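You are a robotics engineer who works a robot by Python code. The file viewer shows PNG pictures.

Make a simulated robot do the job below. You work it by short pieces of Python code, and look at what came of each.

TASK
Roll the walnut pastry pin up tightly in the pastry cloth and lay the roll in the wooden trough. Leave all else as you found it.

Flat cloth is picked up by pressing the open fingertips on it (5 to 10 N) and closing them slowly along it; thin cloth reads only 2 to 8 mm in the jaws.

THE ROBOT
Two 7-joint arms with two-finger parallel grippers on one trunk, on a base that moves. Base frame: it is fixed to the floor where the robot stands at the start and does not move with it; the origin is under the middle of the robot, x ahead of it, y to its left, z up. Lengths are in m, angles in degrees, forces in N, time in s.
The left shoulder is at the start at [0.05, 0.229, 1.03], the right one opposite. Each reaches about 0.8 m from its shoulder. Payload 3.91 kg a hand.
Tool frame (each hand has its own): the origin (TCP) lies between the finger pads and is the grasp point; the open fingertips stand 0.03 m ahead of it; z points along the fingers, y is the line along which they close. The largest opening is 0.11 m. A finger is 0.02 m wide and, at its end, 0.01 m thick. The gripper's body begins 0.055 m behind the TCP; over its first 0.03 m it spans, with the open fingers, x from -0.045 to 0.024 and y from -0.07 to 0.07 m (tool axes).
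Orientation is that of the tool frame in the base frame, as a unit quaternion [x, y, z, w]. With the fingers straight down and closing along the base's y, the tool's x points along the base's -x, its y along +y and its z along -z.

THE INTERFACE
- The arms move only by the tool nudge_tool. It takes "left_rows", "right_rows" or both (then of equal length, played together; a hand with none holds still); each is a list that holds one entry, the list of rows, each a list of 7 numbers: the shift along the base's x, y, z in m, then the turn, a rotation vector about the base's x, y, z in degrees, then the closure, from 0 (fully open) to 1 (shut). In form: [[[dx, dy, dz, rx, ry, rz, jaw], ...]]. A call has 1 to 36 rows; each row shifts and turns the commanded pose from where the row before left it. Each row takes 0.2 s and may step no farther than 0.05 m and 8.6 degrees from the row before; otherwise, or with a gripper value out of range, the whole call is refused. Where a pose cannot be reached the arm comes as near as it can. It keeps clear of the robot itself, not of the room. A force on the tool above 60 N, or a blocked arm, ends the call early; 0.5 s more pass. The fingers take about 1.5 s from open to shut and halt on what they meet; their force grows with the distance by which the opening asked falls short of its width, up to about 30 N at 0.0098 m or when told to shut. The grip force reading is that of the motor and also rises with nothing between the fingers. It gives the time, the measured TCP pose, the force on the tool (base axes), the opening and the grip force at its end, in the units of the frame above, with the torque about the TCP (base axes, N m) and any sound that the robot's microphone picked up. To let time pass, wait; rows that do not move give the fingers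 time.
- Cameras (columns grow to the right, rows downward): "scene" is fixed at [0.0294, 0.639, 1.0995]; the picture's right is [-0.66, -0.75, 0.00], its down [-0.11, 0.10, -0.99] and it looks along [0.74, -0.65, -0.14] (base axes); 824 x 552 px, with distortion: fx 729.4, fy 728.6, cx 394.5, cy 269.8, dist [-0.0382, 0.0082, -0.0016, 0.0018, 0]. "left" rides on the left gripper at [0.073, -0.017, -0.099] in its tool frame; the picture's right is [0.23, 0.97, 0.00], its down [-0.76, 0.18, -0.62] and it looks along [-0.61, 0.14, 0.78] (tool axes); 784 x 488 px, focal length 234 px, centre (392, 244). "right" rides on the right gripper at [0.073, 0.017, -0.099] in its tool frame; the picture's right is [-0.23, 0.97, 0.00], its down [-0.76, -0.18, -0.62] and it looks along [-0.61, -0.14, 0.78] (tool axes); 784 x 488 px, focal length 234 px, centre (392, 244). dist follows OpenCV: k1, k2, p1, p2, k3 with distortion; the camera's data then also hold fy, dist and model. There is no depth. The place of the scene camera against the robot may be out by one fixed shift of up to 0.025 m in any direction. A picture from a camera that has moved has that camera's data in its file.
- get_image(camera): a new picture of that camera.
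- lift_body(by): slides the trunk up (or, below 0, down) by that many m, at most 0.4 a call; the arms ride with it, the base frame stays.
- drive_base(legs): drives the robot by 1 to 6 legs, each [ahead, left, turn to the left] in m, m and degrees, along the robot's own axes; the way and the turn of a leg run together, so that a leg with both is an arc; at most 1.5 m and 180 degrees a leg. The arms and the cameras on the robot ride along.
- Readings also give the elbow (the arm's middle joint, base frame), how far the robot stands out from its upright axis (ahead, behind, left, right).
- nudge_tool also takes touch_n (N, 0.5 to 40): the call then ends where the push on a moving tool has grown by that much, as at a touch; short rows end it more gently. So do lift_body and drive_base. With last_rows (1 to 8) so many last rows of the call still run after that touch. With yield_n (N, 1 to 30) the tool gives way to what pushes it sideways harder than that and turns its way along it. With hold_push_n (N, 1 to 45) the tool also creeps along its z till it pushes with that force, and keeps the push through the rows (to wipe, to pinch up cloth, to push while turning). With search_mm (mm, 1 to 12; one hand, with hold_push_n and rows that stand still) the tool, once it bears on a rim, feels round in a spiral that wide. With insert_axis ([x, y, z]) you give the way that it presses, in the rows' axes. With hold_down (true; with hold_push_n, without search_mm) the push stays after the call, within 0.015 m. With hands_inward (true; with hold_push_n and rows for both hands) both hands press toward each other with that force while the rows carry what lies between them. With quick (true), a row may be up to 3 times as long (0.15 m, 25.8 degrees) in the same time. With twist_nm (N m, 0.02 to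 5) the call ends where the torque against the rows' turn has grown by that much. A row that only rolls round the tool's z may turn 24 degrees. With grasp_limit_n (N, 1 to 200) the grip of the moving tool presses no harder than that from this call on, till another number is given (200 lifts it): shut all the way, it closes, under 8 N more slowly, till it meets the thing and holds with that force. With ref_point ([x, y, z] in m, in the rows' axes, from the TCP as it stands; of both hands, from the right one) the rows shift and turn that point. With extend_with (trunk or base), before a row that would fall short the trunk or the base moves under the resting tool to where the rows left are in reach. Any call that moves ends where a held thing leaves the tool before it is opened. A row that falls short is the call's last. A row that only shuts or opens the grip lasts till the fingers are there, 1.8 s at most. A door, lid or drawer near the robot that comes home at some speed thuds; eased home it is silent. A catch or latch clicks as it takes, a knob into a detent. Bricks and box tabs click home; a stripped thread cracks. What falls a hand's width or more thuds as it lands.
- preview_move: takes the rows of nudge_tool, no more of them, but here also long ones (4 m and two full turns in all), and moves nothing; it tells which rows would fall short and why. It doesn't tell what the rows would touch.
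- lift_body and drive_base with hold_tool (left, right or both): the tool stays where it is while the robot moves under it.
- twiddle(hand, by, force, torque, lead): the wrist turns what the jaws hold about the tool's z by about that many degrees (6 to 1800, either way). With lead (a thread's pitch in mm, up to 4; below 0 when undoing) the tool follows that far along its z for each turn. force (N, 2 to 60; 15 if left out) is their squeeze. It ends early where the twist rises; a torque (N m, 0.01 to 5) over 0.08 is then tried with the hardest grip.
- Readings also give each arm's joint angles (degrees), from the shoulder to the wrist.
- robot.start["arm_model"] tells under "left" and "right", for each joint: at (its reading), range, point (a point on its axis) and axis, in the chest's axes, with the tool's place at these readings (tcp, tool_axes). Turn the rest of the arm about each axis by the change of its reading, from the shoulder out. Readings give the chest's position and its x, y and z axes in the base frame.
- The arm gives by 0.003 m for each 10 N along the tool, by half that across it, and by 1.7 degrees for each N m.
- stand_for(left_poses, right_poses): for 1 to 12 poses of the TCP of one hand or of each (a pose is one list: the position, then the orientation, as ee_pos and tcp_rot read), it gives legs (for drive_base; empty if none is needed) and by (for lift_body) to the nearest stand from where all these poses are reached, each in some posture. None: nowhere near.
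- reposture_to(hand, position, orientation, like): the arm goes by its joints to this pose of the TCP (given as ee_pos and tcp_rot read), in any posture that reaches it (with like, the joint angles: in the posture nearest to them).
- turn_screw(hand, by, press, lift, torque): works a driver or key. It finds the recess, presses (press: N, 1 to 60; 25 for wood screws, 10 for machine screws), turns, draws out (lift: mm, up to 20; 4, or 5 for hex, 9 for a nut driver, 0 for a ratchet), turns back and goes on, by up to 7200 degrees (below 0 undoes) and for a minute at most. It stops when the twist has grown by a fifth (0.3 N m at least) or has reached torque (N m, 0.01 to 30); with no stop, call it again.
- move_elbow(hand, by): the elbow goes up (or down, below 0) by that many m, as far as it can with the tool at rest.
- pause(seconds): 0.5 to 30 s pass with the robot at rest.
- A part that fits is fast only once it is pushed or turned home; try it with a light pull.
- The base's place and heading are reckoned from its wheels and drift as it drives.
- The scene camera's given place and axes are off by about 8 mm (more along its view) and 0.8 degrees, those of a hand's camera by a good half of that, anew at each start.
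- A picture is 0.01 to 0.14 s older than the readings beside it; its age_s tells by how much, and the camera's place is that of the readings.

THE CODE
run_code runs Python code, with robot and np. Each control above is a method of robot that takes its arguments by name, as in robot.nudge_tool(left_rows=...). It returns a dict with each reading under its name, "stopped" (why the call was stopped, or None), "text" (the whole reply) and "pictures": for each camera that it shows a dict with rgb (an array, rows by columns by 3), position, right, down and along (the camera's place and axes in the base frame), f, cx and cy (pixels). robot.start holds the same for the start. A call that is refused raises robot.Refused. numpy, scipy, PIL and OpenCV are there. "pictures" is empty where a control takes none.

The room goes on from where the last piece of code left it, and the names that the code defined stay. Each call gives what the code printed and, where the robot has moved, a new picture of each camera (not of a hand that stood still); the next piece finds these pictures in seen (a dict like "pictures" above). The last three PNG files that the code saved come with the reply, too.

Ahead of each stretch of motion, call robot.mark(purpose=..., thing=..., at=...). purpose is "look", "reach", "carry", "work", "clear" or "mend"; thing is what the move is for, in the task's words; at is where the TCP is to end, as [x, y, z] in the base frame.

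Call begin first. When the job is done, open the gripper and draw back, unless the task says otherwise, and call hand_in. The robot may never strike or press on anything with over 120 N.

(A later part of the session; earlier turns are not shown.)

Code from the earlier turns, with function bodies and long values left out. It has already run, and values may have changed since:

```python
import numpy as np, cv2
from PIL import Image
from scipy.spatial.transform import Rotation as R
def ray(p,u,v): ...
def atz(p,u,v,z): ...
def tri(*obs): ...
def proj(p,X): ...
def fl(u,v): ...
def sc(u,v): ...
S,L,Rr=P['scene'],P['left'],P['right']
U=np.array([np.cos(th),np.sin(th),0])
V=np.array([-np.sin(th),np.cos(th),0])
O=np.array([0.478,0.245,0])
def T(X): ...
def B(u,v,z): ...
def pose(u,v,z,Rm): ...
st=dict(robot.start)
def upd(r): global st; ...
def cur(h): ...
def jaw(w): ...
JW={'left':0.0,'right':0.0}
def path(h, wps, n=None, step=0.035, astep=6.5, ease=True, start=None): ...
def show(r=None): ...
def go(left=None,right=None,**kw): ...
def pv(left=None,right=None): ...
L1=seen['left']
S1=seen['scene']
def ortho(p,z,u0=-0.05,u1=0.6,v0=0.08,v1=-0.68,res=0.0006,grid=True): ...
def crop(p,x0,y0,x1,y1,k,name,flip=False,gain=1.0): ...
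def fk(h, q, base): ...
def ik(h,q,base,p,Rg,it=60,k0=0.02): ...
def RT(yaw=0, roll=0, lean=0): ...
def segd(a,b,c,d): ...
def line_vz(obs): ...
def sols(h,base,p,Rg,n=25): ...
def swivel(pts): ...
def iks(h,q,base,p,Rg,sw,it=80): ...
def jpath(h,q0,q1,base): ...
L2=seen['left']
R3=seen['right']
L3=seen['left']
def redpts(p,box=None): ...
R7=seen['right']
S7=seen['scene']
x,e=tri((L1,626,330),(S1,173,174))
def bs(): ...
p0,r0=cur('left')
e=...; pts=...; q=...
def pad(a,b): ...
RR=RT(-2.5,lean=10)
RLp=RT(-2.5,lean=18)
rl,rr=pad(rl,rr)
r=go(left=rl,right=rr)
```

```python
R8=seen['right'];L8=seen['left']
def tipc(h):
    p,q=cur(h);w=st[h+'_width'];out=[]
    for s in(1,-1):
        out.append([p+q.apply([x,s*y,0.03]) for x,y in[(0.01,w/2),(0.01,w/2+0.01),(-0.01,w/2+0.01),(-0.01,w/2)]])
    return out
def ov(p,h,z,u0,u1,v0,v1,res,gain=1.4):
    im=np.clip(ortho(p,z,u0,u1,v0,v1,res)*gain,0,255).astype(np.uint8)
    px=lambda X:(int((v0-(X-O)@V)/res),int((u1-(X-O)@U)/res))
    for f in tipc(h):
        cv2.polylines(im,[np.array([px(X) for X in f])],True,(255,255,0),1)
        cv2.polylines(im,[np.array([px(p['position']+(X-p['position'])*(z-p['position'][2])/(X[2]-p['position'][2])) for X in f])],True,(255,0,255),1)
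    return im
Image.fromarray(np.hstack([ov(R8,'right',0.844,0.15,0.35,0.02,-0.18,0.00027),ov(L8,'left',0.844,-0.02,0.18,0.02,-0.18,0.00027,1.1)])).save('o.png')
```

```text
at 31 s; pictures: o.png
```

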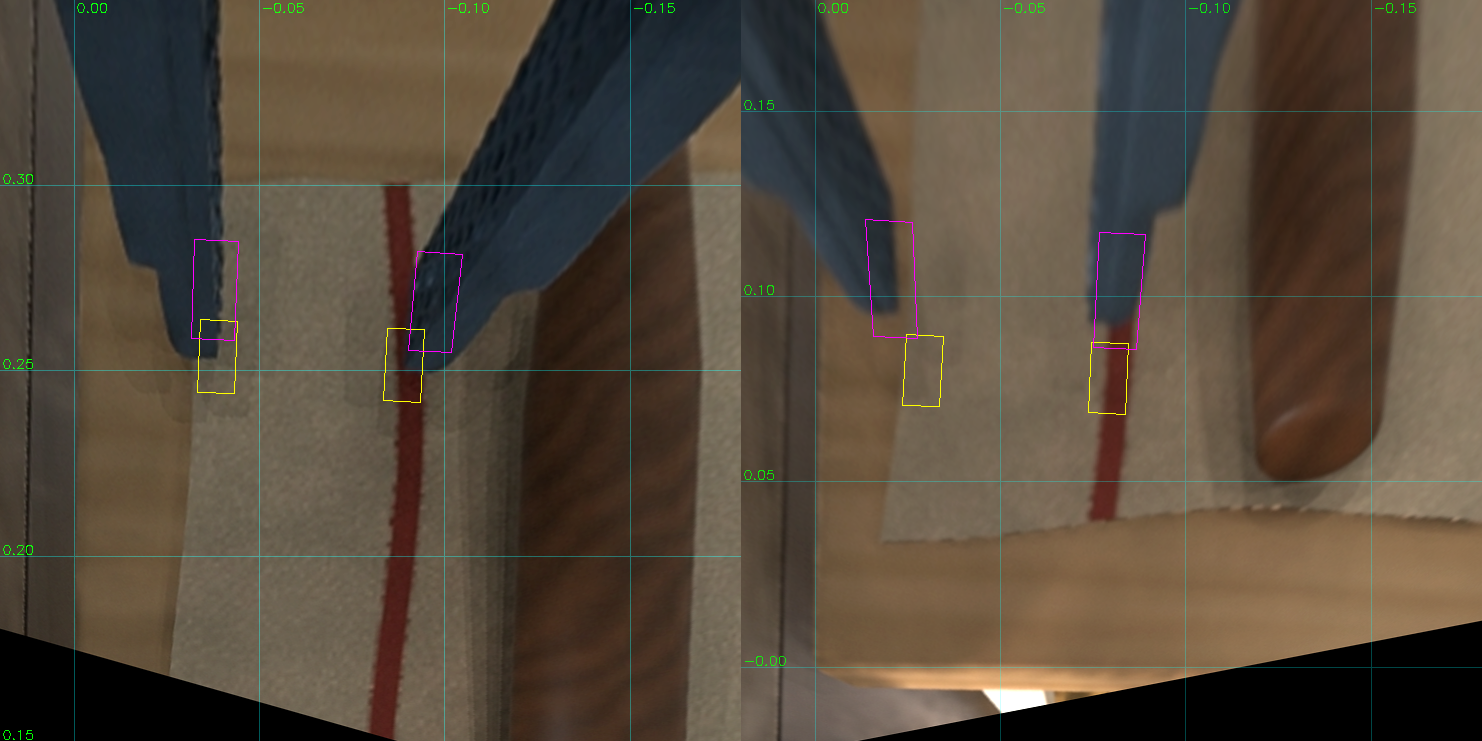

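```python
j=jaw(0.04)
rl=path('left',[(B(0.071,-0.060,0.881),RLp,j)],n=3);rr=path('right',[(B(0.249,-0.069,0.881),RR,j)],n=3)
r=go(left=rl,right=rr)
robot.mark(purpose='work',thing='pastry cloth',at=list(B(0.25,-0.089,0.876)))
r=go(left=[[0,0,0,0,0,0,j]]*4,right=[[0,0,0,0,0,0,j]]*4,hold_push_n=6);print(r['text'])
```

```text
stopped: None
left T [ 0.07  -0.059  0.882] z-axis [ 0.31 -0.   -0.95] F [ 0.2 -0.2 -0.6] w 0.0402 g 0.2 elb [-0.006  0.239  1.108] [106.0, 14.8, -99.3, 108.7, 84.9, -81.1, 91.6]
right T [ 0.25  -0.069  0.882] z-axis [ 0.18 -0.   -0.98] F [-0.4 -0.3 -1.4] w 0.0404 g 0.0 elb [ 0.014 -0.291  1.071] [99.2, 5.7, -99.1, 57.7, -86.1, 82.0, -125.3]
stopped: None
left T [ 0.073 -0.06   0.873] z-axis [ 0.31  0.01 -0.95] F [0.1 0.1 0.2] w 0.0402 g 0.1 elb [-0.004  0.235  1.102] [105.1, 14.3, -100.2, 108.0, 84.0, -80.7, 91.4]
right T [ 0.251 -0.068  0.872] z-axis [ 0.18 -0.   -0.98] F [-0.9 -0.6  5.5] w 0.0404 g 0.5 elb [ 0.017 -0.289  1.068] [98.3, 5.4, -99.4, 57.2, -86.5, 81.3, -125.4]
time_s: 32.9
left_ee_pos: [0.5713, 0.2316, 0.8734]
left_tcp_rot: [-0.246, 0.957, 0.048, 0.149]
left_force: [0.0, 0.1, 0.2]
left_mean force: [0.07, -0.21, 0.07]
left_wrist_torque: [-0.01, -0.01, -0.01]
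left_width: 0.0402
left_finger_force: 0.1
left_joint angles: [105.1, 14.3, -100.2, 108.0, 84.0, -80.7, 91.4]
left_elbow: [0.3527, 0.4442, 1.1024]
right_ee_pos: [0.728, 0.317, 0.8723]
right_tcp_rot: [-0.247, 0.965, 0.024, 0.085]
right_force: [-0.5, -1.0, 5.5]
right_mean force: [-0.2, -0.07, 1.52]
right_wrist_torque: [-0.06, 0.02, -0.01]
right_width: 0.0404
right_finger_force: 0.5
right_joint angles: [98.3, 5.4, -99.4, 57.2, -86.5, 81.3, -125.4]
right_elbow: [0.643, 0.0072, 1.0685]
left joints allow a turn about the tool's z of: [260.0, -80.0]
right joints allow a turn about the tool's z of: [300.0, -40.0]
trunk travel left (down, up): [-0.247, 0.256]
robot x, y, heading: [0.2076, 0.0199, 31.7]
stands out: [0.63, 0.295, 0.341, 0.307]
chest position: [0.2115, 0.0178, 1.0272]
chest axes: [[0.8493, 0.5279, 0.0007], [-0.5279, 0.8493, 0.0], [-0.0005, -0.0004, 1.0]]
stops so far: 1
at 33 s; pictures: scene, right, left
```

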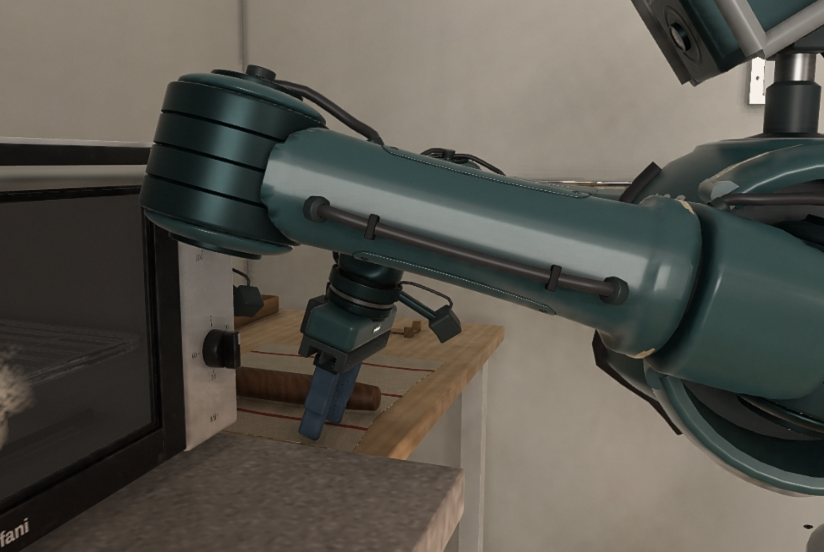

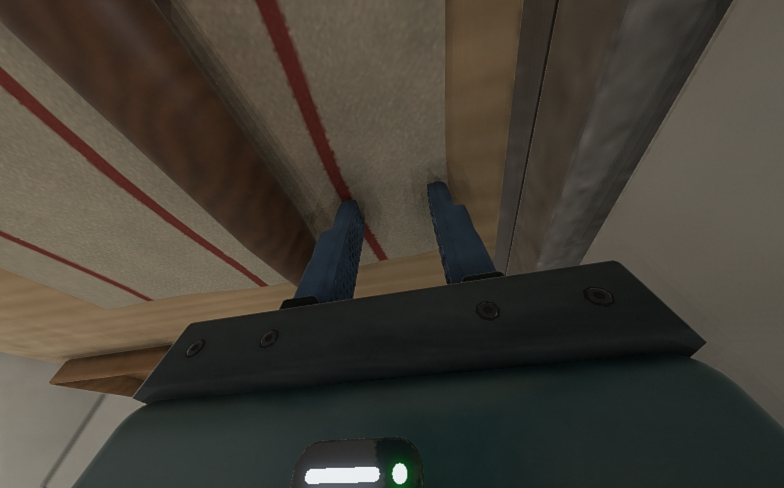

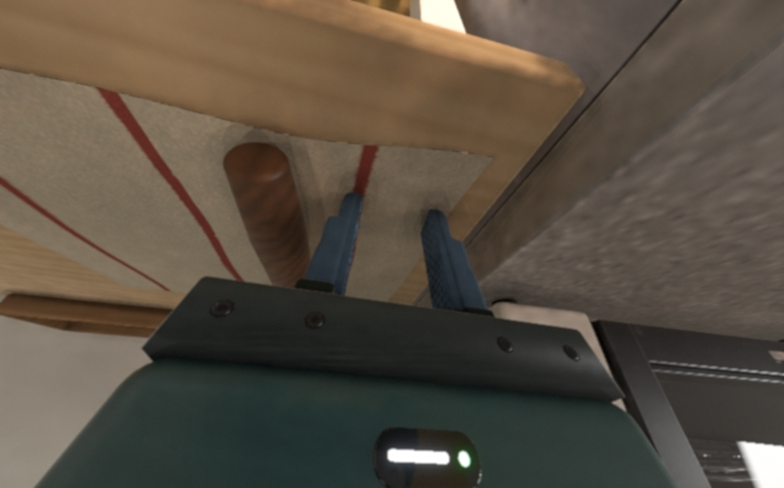

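```python
Vc=R.from_euler('z',-2.5,degrees=True).apply(V);Uc=R.from_euler('z',-2.5,degrees=True).apply(U)
rows=[[0,0,0,0,0,0,j]]*4
for i in range(1,11):
    rows.append([*map(float,-0.002*Vc),0,0,0,jaw(0.04-0.004*i)])
rows+=[[0,0,0,0,0,0,1.0]]*2
r=go(left=rows,right=rows,hold_push_n=7,grasp_limit_n=200)
```

```text
stopped: None
left T [ 0.073 -0.08   0.872] z-axis [ 0.31 -0.   -0.95] F [-0.   0.9  7.1] w 0.0022 g 8.5 elb [0.002 0.219 1.103] [104.4, 10.9, -99.5, 105.1, 83.8, -80.9, 91.7]
right T [ 0.25  -0.088  0.872] z-axis [ 0.18 -0.   -0.98] F [0.4 2.1 7.5] w 0.002 g 7.9 elb [ 0.015 -0.311  1.071] [98.6, 9.2, -99.5, 61.2, -86.9, 80.6, -125.2]
at 36 s; pictures: scene, right, left
```

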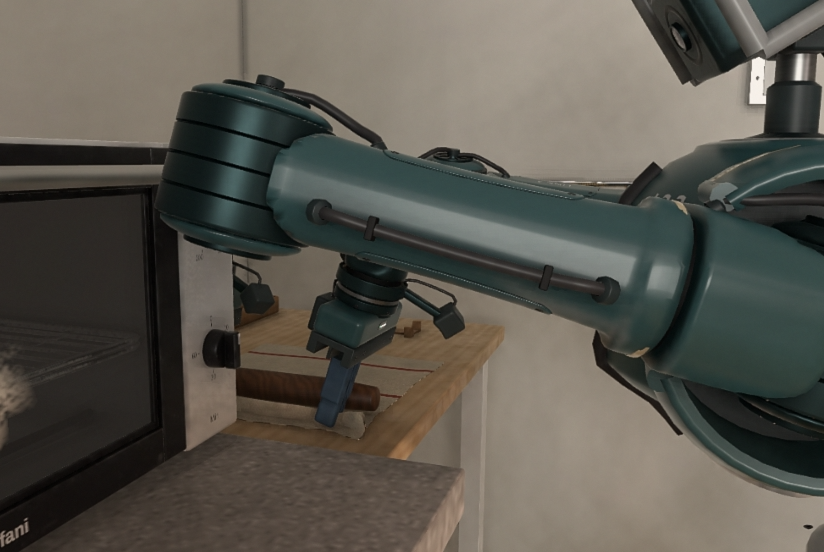

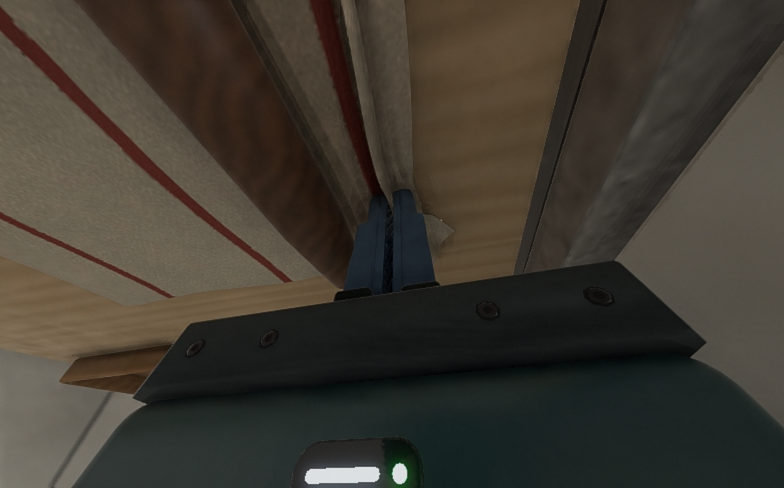

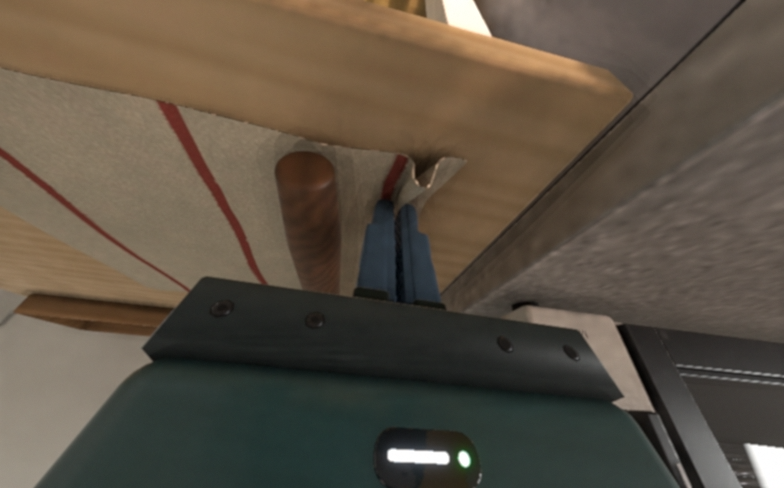

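```python
R9=seen['right'];L9=seen['left'];S9=seen['scene']
crop(L9,250,110,510,310,5,'l.png',flip=True)
crop(S9,230,340,430,460,7,'s.png',gain=1.5)
Image.fromarray(np.hstack([ov(R9,'right',0.859,0.13,0.33,0.0,-0.2,0.00027),ov(L9,'left',0.859,-0.02,0.18,0.0,-0.2,0.00027,1.1)])).save('o.png')
```

```text
at 36 s; pictures: l.png, s.png, o.png
```

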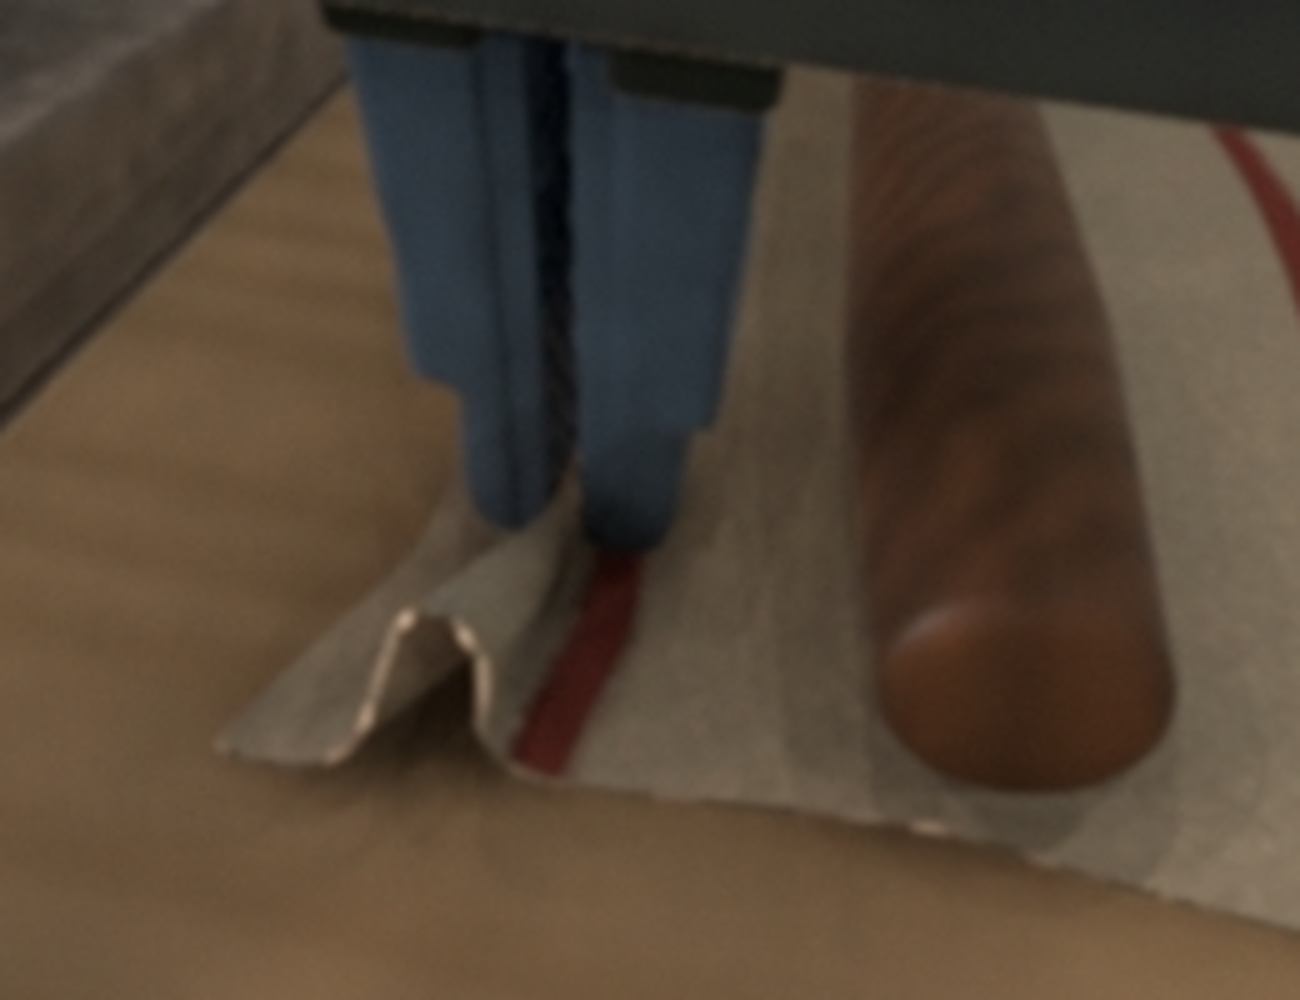

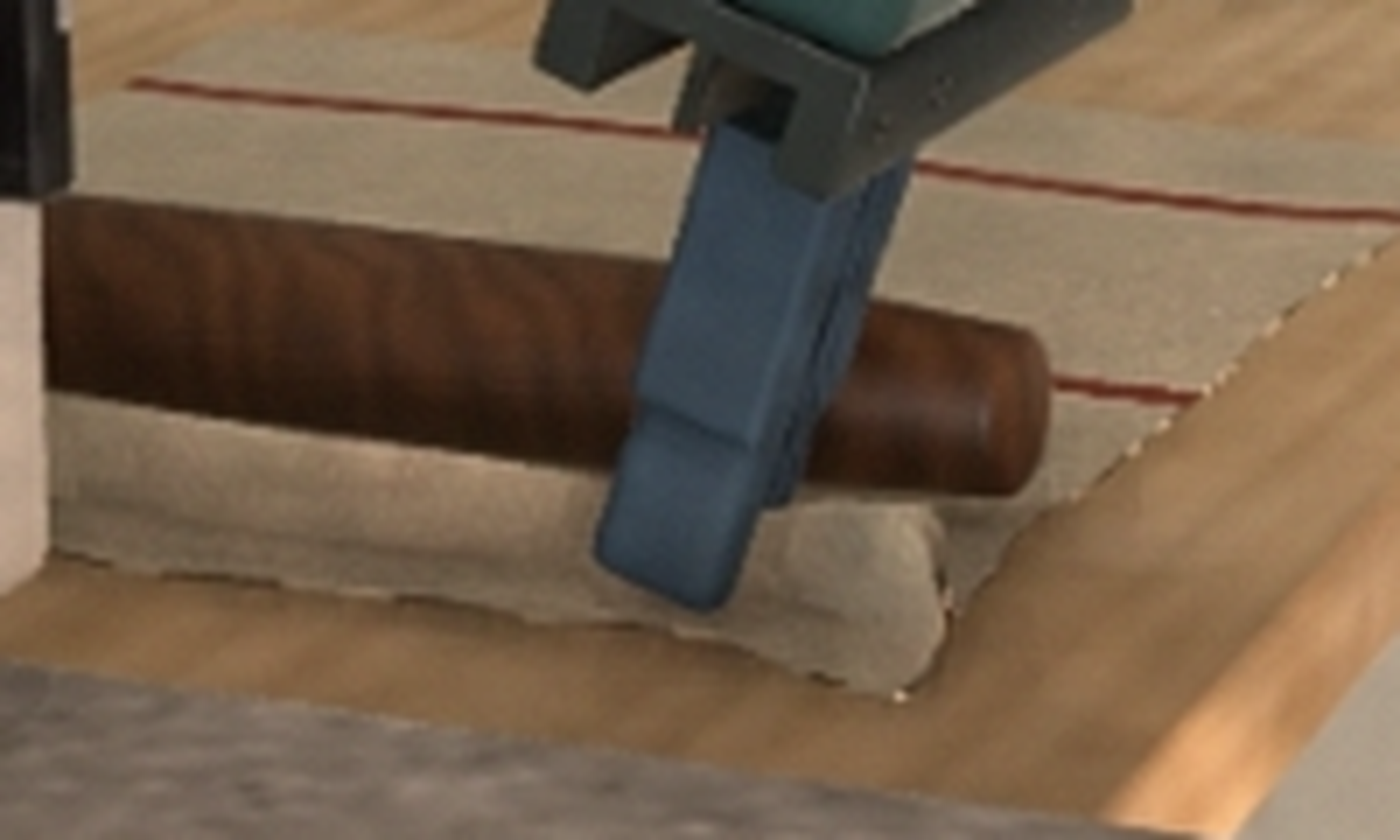

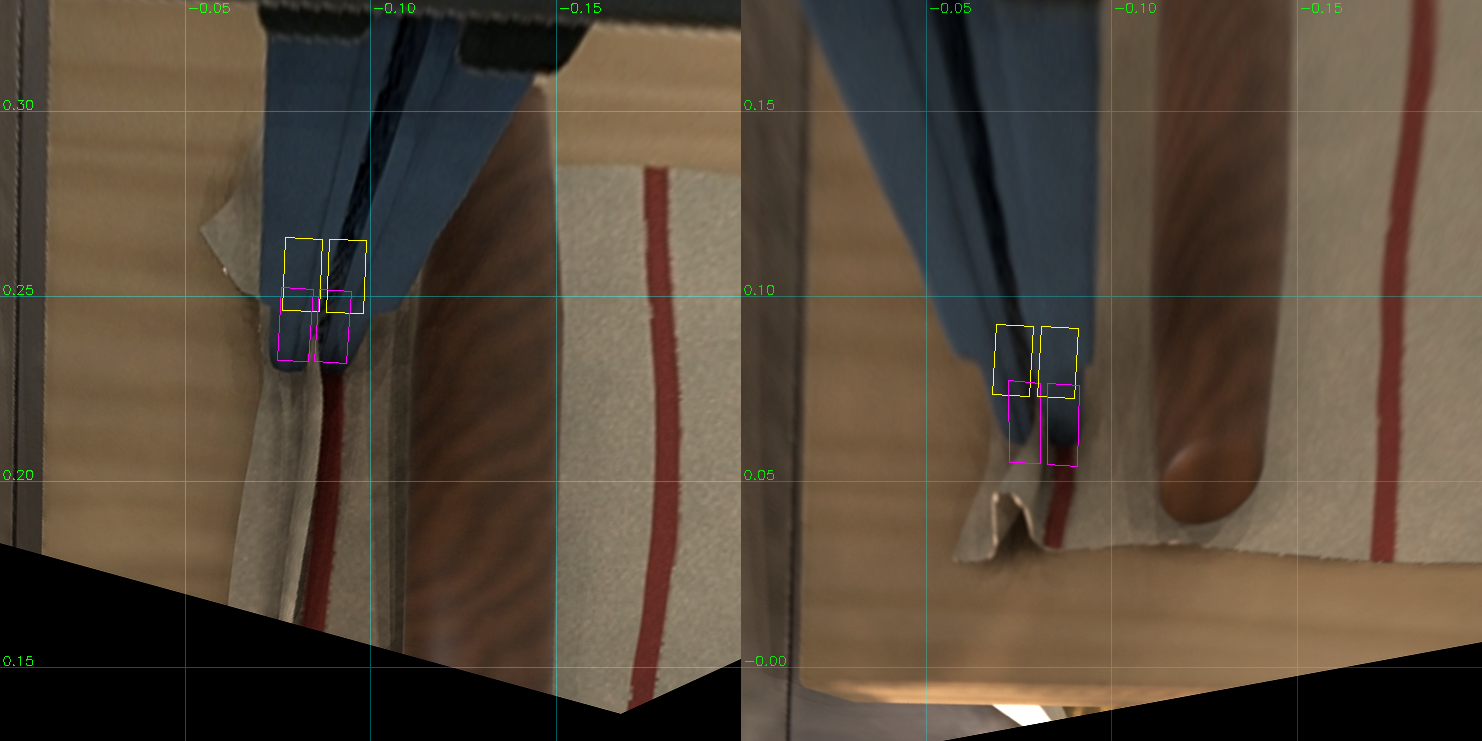

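```python
Z=np.array([0,0,1.])
def tipP(h):
    p,q=cur(h);return p+q.apply([0,0,0.03])
F0={h:(tipP(h),cur(h)[1]) for h in('left','right')}
def fp(h,a,b,roll,j,du=0):
    P0,q0=F0[h];q=R.from_rotvec(Uc*np.radians(roll))*q0
    return (P0-a*Vc+b*Z+du*Uc-q.apply([0,0,0.03]),q,j)
way=[(0.005,0.014,3),(0.013,0.027,7),(0.025,0.037,12),(0.042,0.042,17),(0.062,0.042,20)]
rl=path('left',[fp('left',*w,1.0) for w in way],n=18,step=0.005);rr=path('right',[fp('right',*w,1.0) for w in way],n=18,step=0.005)
pv(left=rl,right=rr)
robot.mark(purpose='work',thing='pastry cloth',at=list(fp('right',*way[-1],1)[0]))
r=go(left=rl,right=rr)
print(T(tipP('left')),T(tipP('right')))
```

```text
every row is in reach
stopped: None
left T [ 0.071 -0.152  0.91 ] z-axis [ 0.32  0.32 -0.89] F [-0.8 -0.2 -0.5] w 0.0022 g 7.5 elb [-0.013  0.085  1.122] [109.4, -14.0, -99.5, 78.8, 92.2, -99.4, 83.1]
right T [ 0.247 -0.161  0.909] z-axis [ 0.19  0.33 -0.92] F [ 0.4  0.8 -0.3] w 0.002 g 8.1 elb [-0.015 -0.421  1.059] [96.3, 30.6, -89.9, 74.6, -79.6, 72.8, -131.8]
[ 0.08  -0.143  0.883] [ 0.253 -0.151  0.881]
at 40 s; pictures: scene, right, left
```

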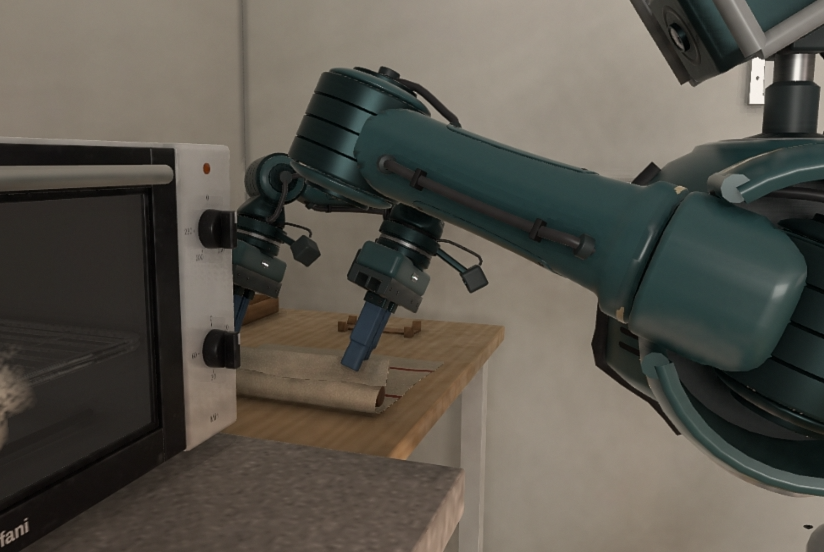

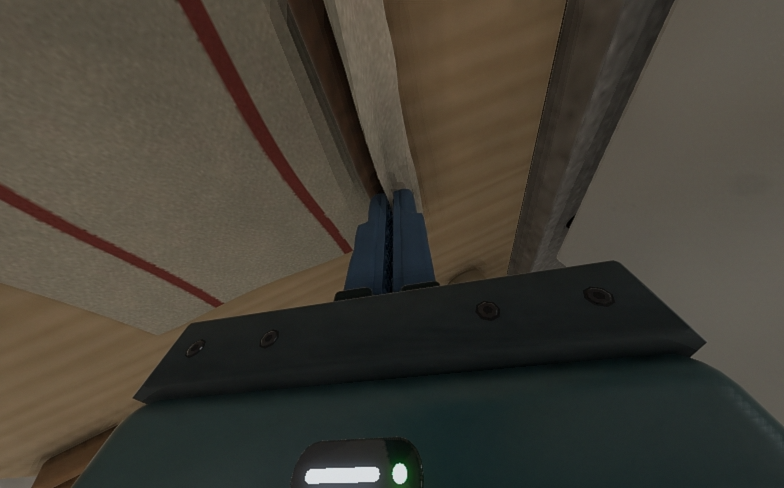

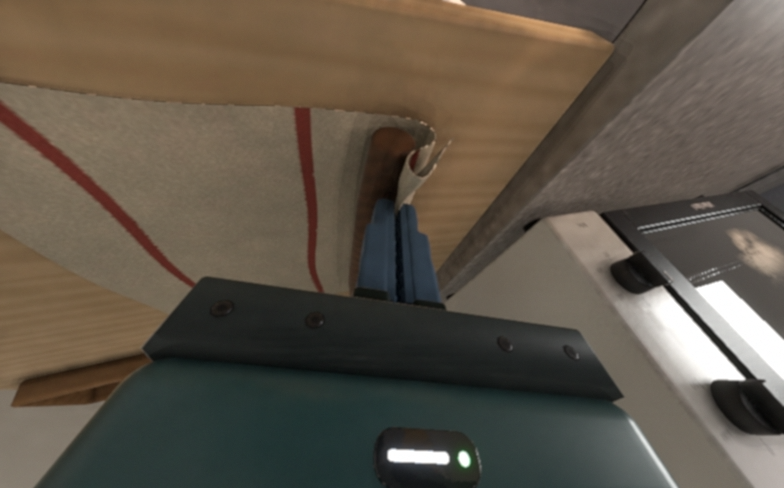

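```python
def side(p,u,v0=-0.07,v1=-0.25,z0=0.83,z1=0.93,res=0.00015,gain=1.2):
    vs=np.arange(v0,v1,-res);zs=np.arange(z1,z0,-res)
    zz_,vv=np.meshgrid(zs,vs,indexing='ij')
    X=O+u*U+vv[...,None]*V+zz_[...,None]*Z
    d=X-p['position'];zz=d@p['along'];x=d@p['right']/zz;y=d@p['down']/zz
    if 'dist' in p:
        k1,k2,p1,p2,k3=p['dist'];r2=x*x+y*y;s=1+k1*r2+k2*r2*r2
        x,y=x*s+2*p1*x*y+p2*(r2+2*x*x),y*s+p1*(r2+2*y*y)+2*p2*x*y
    mx=(p['cx']+p['f']*x).astype(np.float32);my=(p['cy']+p.get('fy',p['f'])*y).astype(np.float32)
    im=np.clip(cv2.remap(np.ascontiguousarray(p['rgb']),mx,my,cv2.INTER_CUBIC)*float(gain),0,255).astype(np.uint8);o=im.copy()
    for z in np.arange(np.ceil(z0/0.01)*0.01,z1,0.01):
        y=int(round((z1-z)/res));cv2.line(o,(0,y),(im.shape[1],y),(0,255,255),1);cv2.putText(im,'%.2f'%z,(2,y-2),0,0.45,(0,255,0),1)
    for v in np.arange(np.ceil(v1/0.01)*0.01,v0,0.01):
        x=int(round((v0-v)/res));cv2.line(o,(x,0),(x,im.shape[0]),(0,255,255),1);cv2.putText(im,'%.2f'%v,(x+2,12),0,0.4,(0,255,0),1)
    return cv2.addWeighted(im,0.85,o,0.15,0)
L10=seen['left'];R10=seen['right'];S10=seen['scene']
Image.fromarray(side(L10,0.036)).save('l.png')
crop(S10,230,320,430,440,7,'s.png',gain=1.5)
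crop(R10,250,0,510,260,4,'r.png',gain=1.6,flip=True)
```

```text
at 40 s; pictures: l.png, s.png, r.png
```

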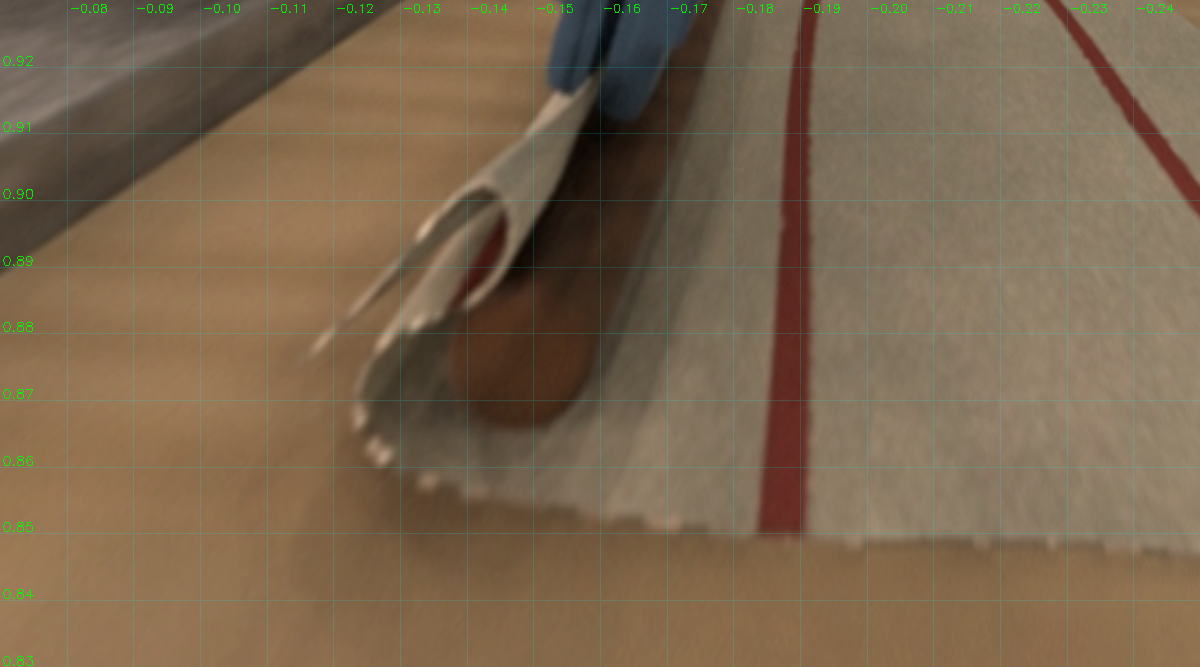

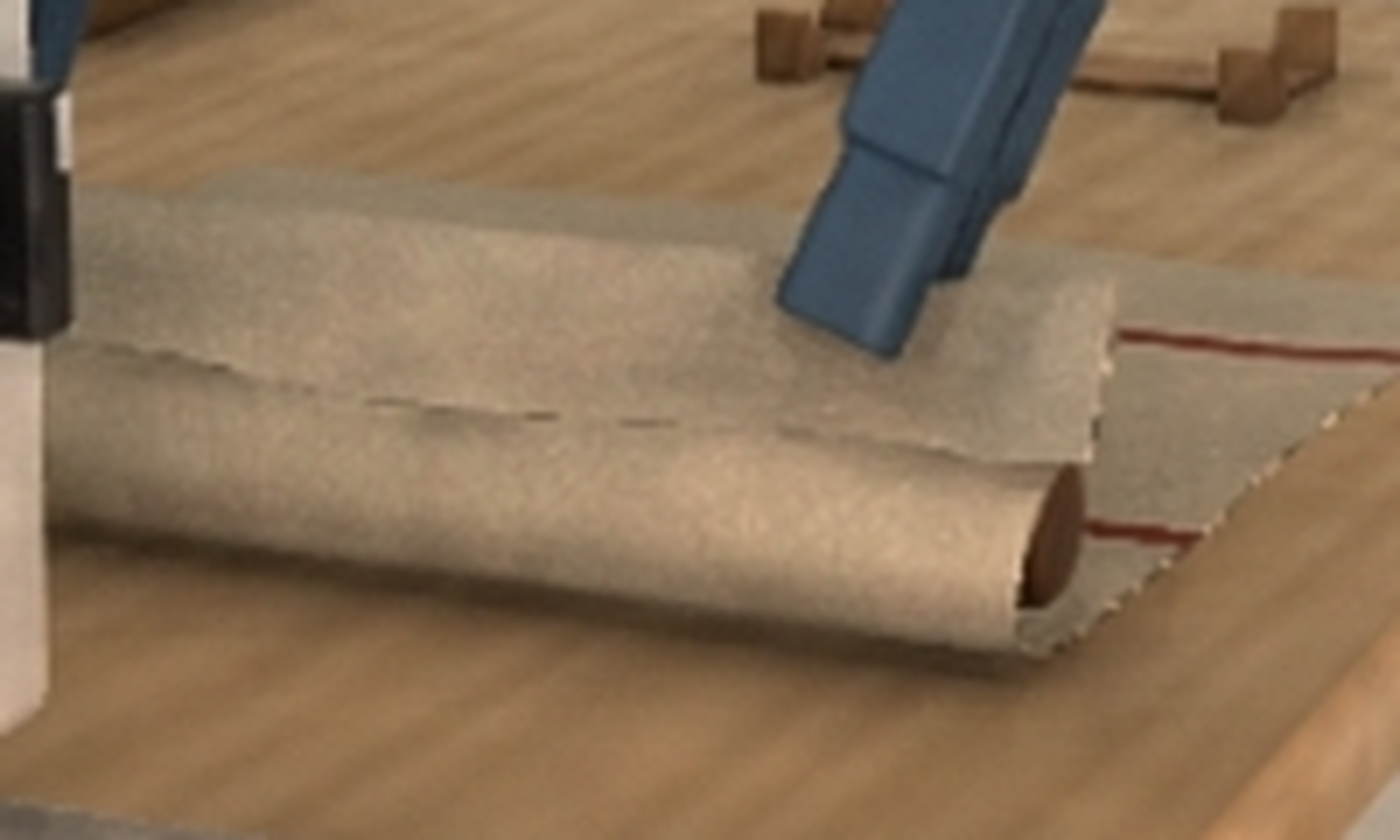

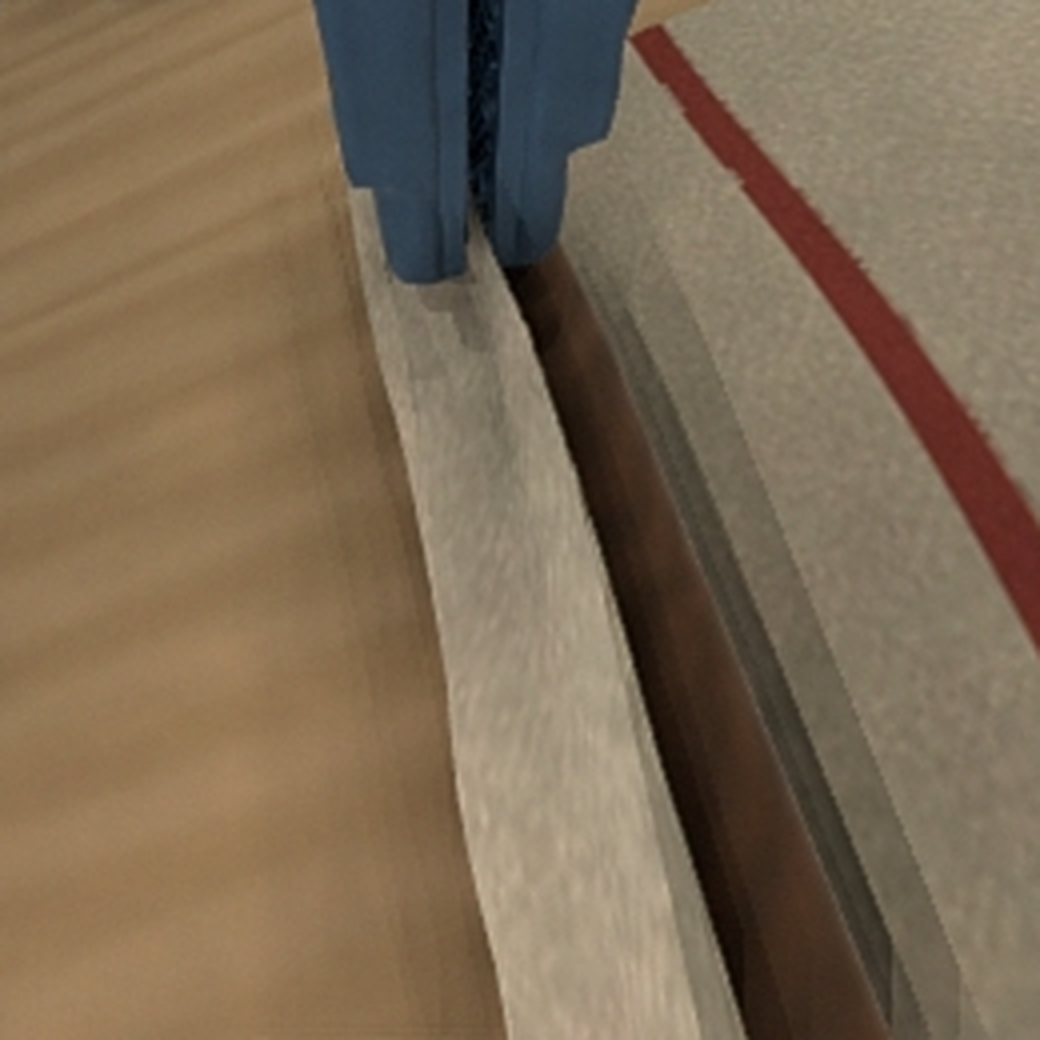

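```python
def openrows(h,w1,n,da,db,roll1=None):
    # rear (+v) fingertip moves by da forward, db up, while the jaws open to w1
    p0,q0=cur(h);w0=st[h+'_width'];rear0=p0+q0.apply([0,w0/2,0.03]);rows=[];pp,qp=p0,q0
    for i in range(1,n+1):
        s=i/n;w=w0+s*(w1-w0);q=R.from_rotvec(Uc*np.radians(s*(roll1 or 0)))*q0
        p=rear0+s*(-da*Vc+db*Z)-q.apply([0,w/2,0.03])
        rows.append([*map(float,p-pp),*map(float,(q*qp.inv()).as_rotvec(degrees=True)),jaw(w)]);pp,qp=p,q
    return rows
rl=openrows('left',0.055,7,0.010,0.001,-5);rr=openrows('right',0.055,7,0.010,0.003,-5)
pv(left=rl,right=rr)
r=go(left=rl,right=rr)
```

```text
every row is in reach
stopped: None
left T [ 0.069 -0.185  0.904] z-axis [ 0.32  0.24 -0.92] F [ 0.7  0.3 -0.5] w 0.0551 g 0.1 elb [-0.018  0.068  1.117] [108.4, -17.5, -98.9, 74.2, 92.0, -95.6, 83.8]
right T [ 0.245 -0.196  0.905] z-axis [ 0.19  0.26 -0.95] F [-0.5  0.1  0.9] w 0.0545 g 0.1 elb [-0.019 -0.431  1.063] [97.3, 33.1, -91.3, 75.4, -81.4, 75.9, -133.5]
at 43 s; pictures: scene, right, left
```

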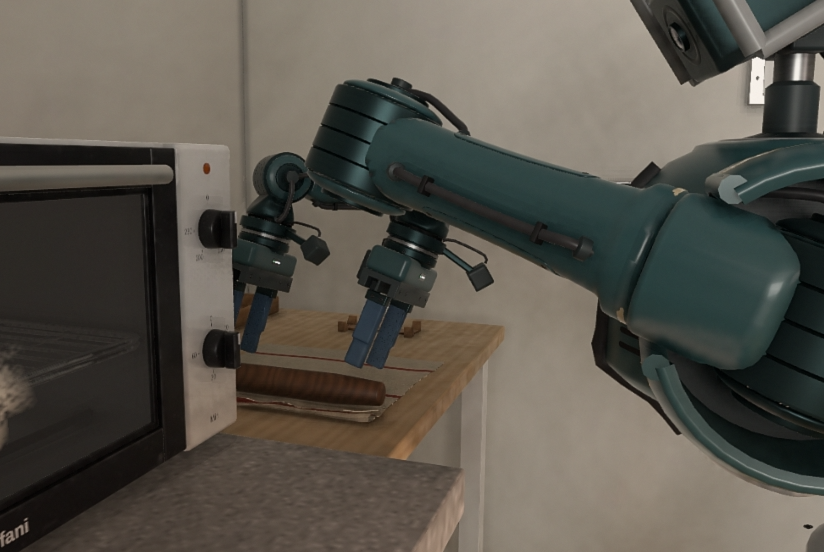

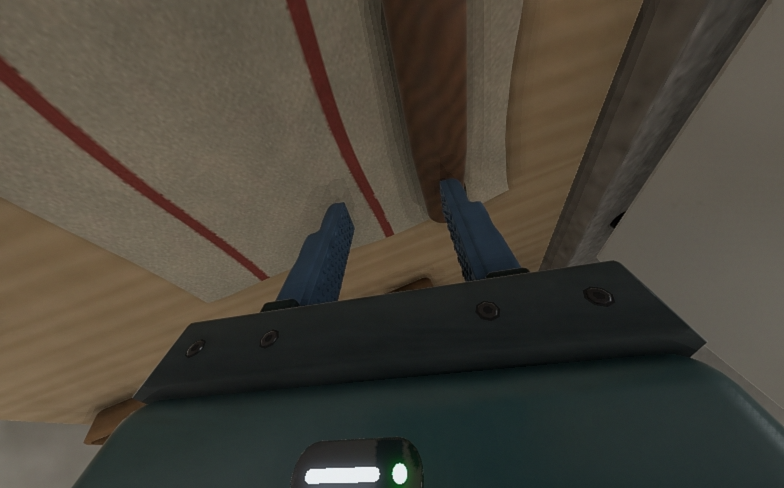

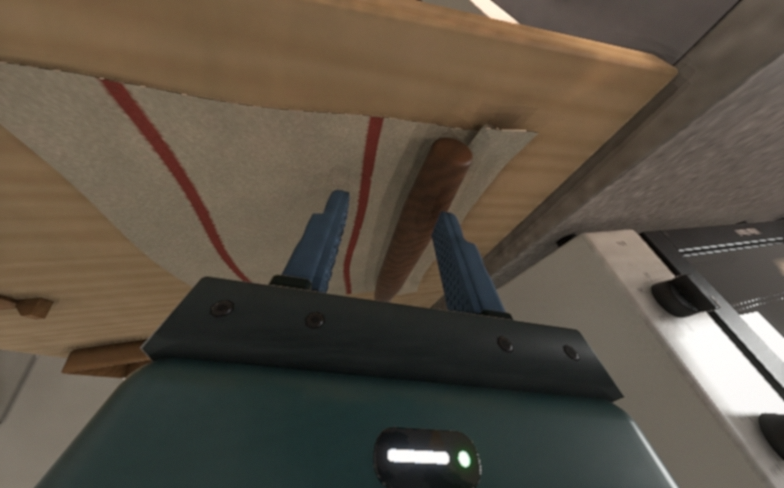

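```python
L11=seen['left'];R11=seen['right'];S11=seen['scene']
Image.fromarray(side(L11,0.036,-0.05,-0.23)).save('l.png')
crop(S11,230,340,430,440,7,'s.png',gain=1.5)
Image.fromarray(np.hstack([ov(R11,'right',0.843,0.13,0.33,-0.02,-0.22,0.00027),ov(L11,'left',0.843,0.0,0.2,-0.02,-0.22,0.00027,1.1)])).save('o.png')
```

```text
at 43 s; pictures: l.png, s.png, o.png
```

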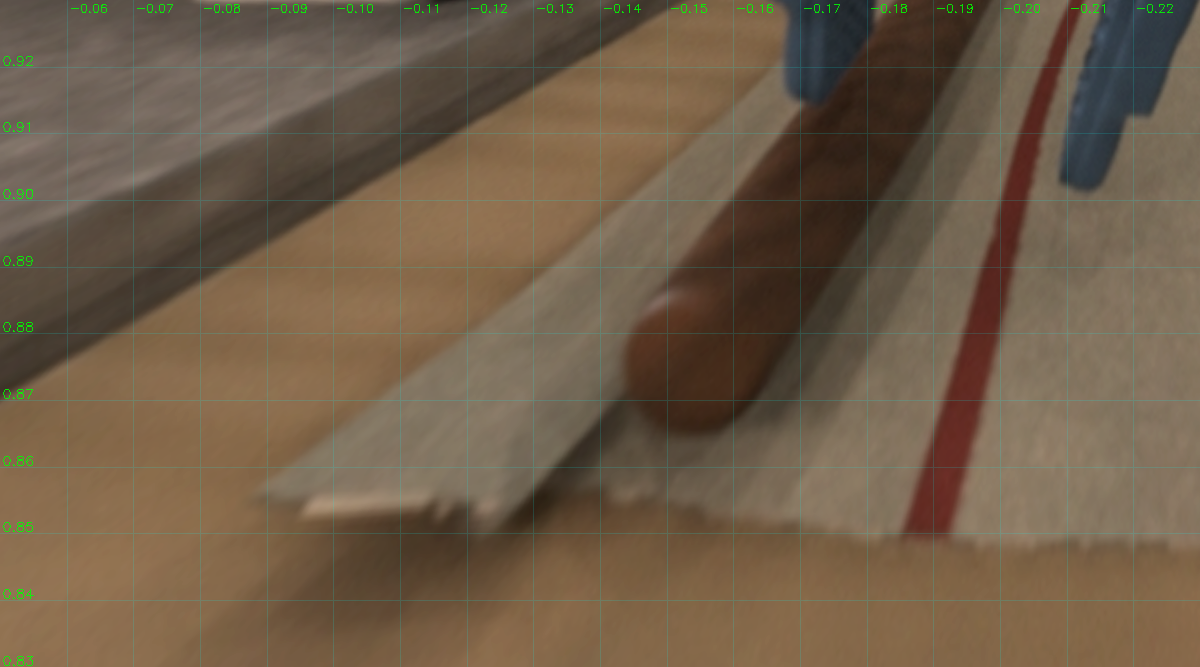

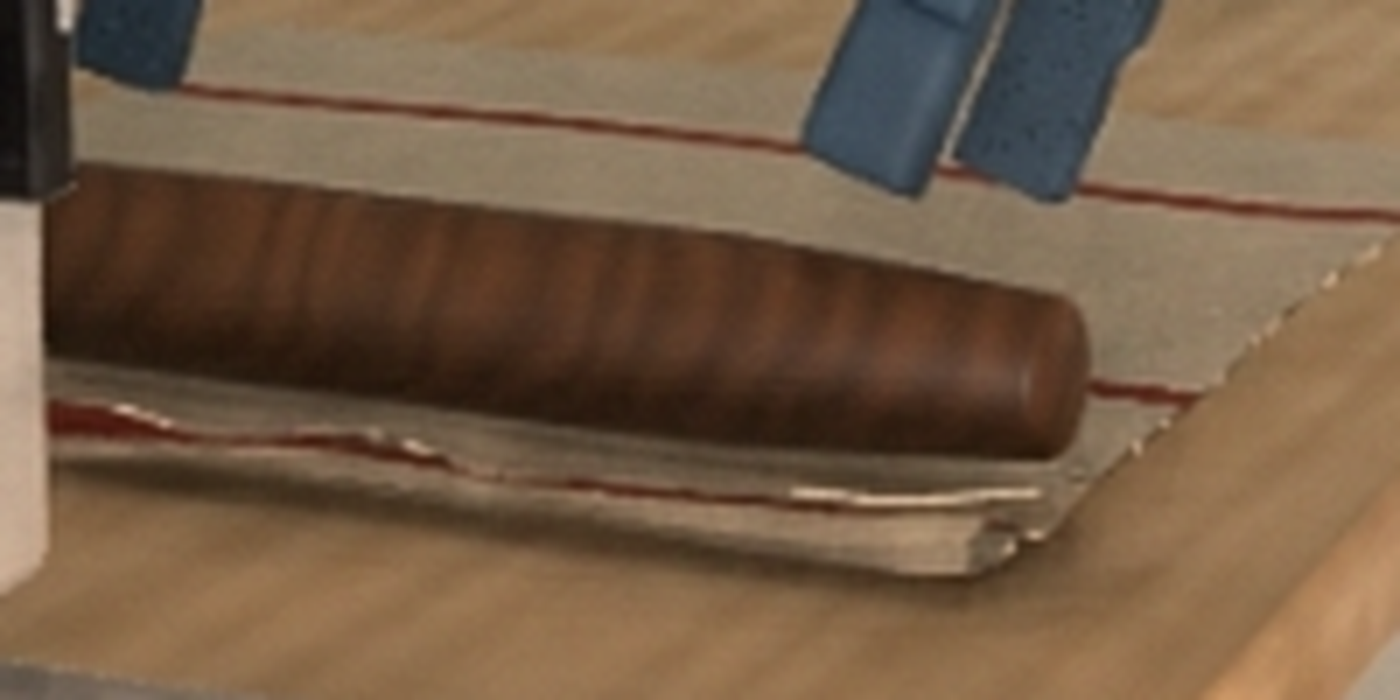

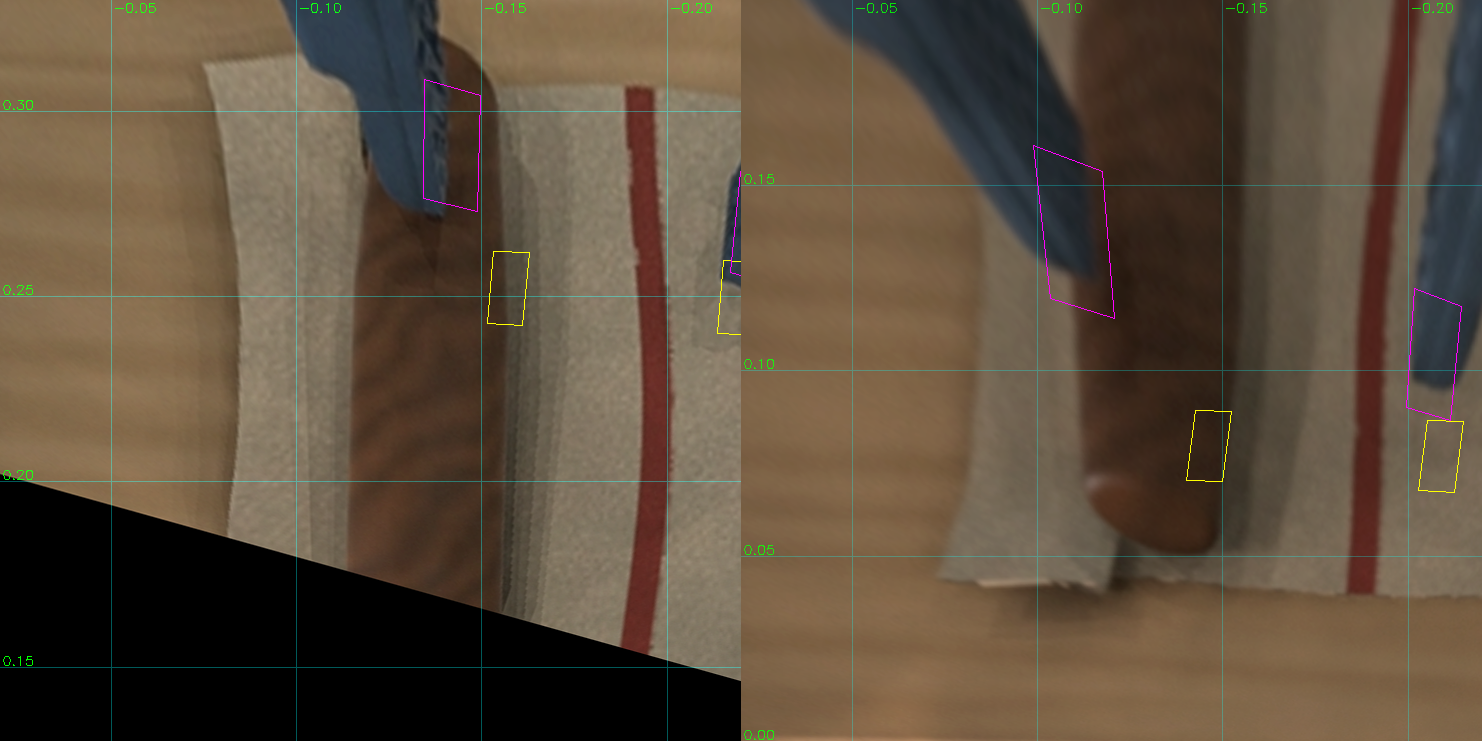

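```python
robot.mark(purpose='mend',thing='pastry cloth',at=list(B(0.25,-0.06,0.873)))
j0=jaw(0.004)
rl=path('left',[(B(0.070,-0.168,0.922),RT(-2.5,9,18),jaw(0.045)),(B(0.070,-0.122,0.922),RT(-2.5,2,18),jaw(0.012)),(B(0.071,-0.109,0.905),RLp,j0),(B(0.071,-0.108,0.885),RLp,j0)],n=11,step=0.012)
rr=path('right',[(B(0.247,-0.175,0.922),RT(-2.5,9,10),jaw(0.045)),(B(0.249,-0.122,0.922),RT(-2.5,2,10),jaw(0.012)),(B(0.249,-0.108,0.905),RR,j0),(B(0.249,-0.107,0.885),RR,j0)],n=11,step=0.012)
r=go(left=rl,right=rr)
```

```text
stopped: None
left T [ 0.072 -0.108  0.886] z-axis [ 0.31  0.   -0.95] F [ 0.5 -0.1 -0.2] w 0.0035 g 0.1 elb [1.000e-03 1.900e-01 1.107e+00] [105.0, 6.0, -97.6, 100.8, 85.3, -82.6, 92.1]
right T [ 0.25  -0.106  0.885] z-axis [ 0.16 -0.01 -0.99] F [-0.1  0.8  0.5] w 0.0046 g 0.0 elb [ 0.012 -0.323  1.078] [99.5, 11.6, -98.4, 62.3, -86.4, 82.9, -126.5]
at 46 s; pictures: scene, right, left
```

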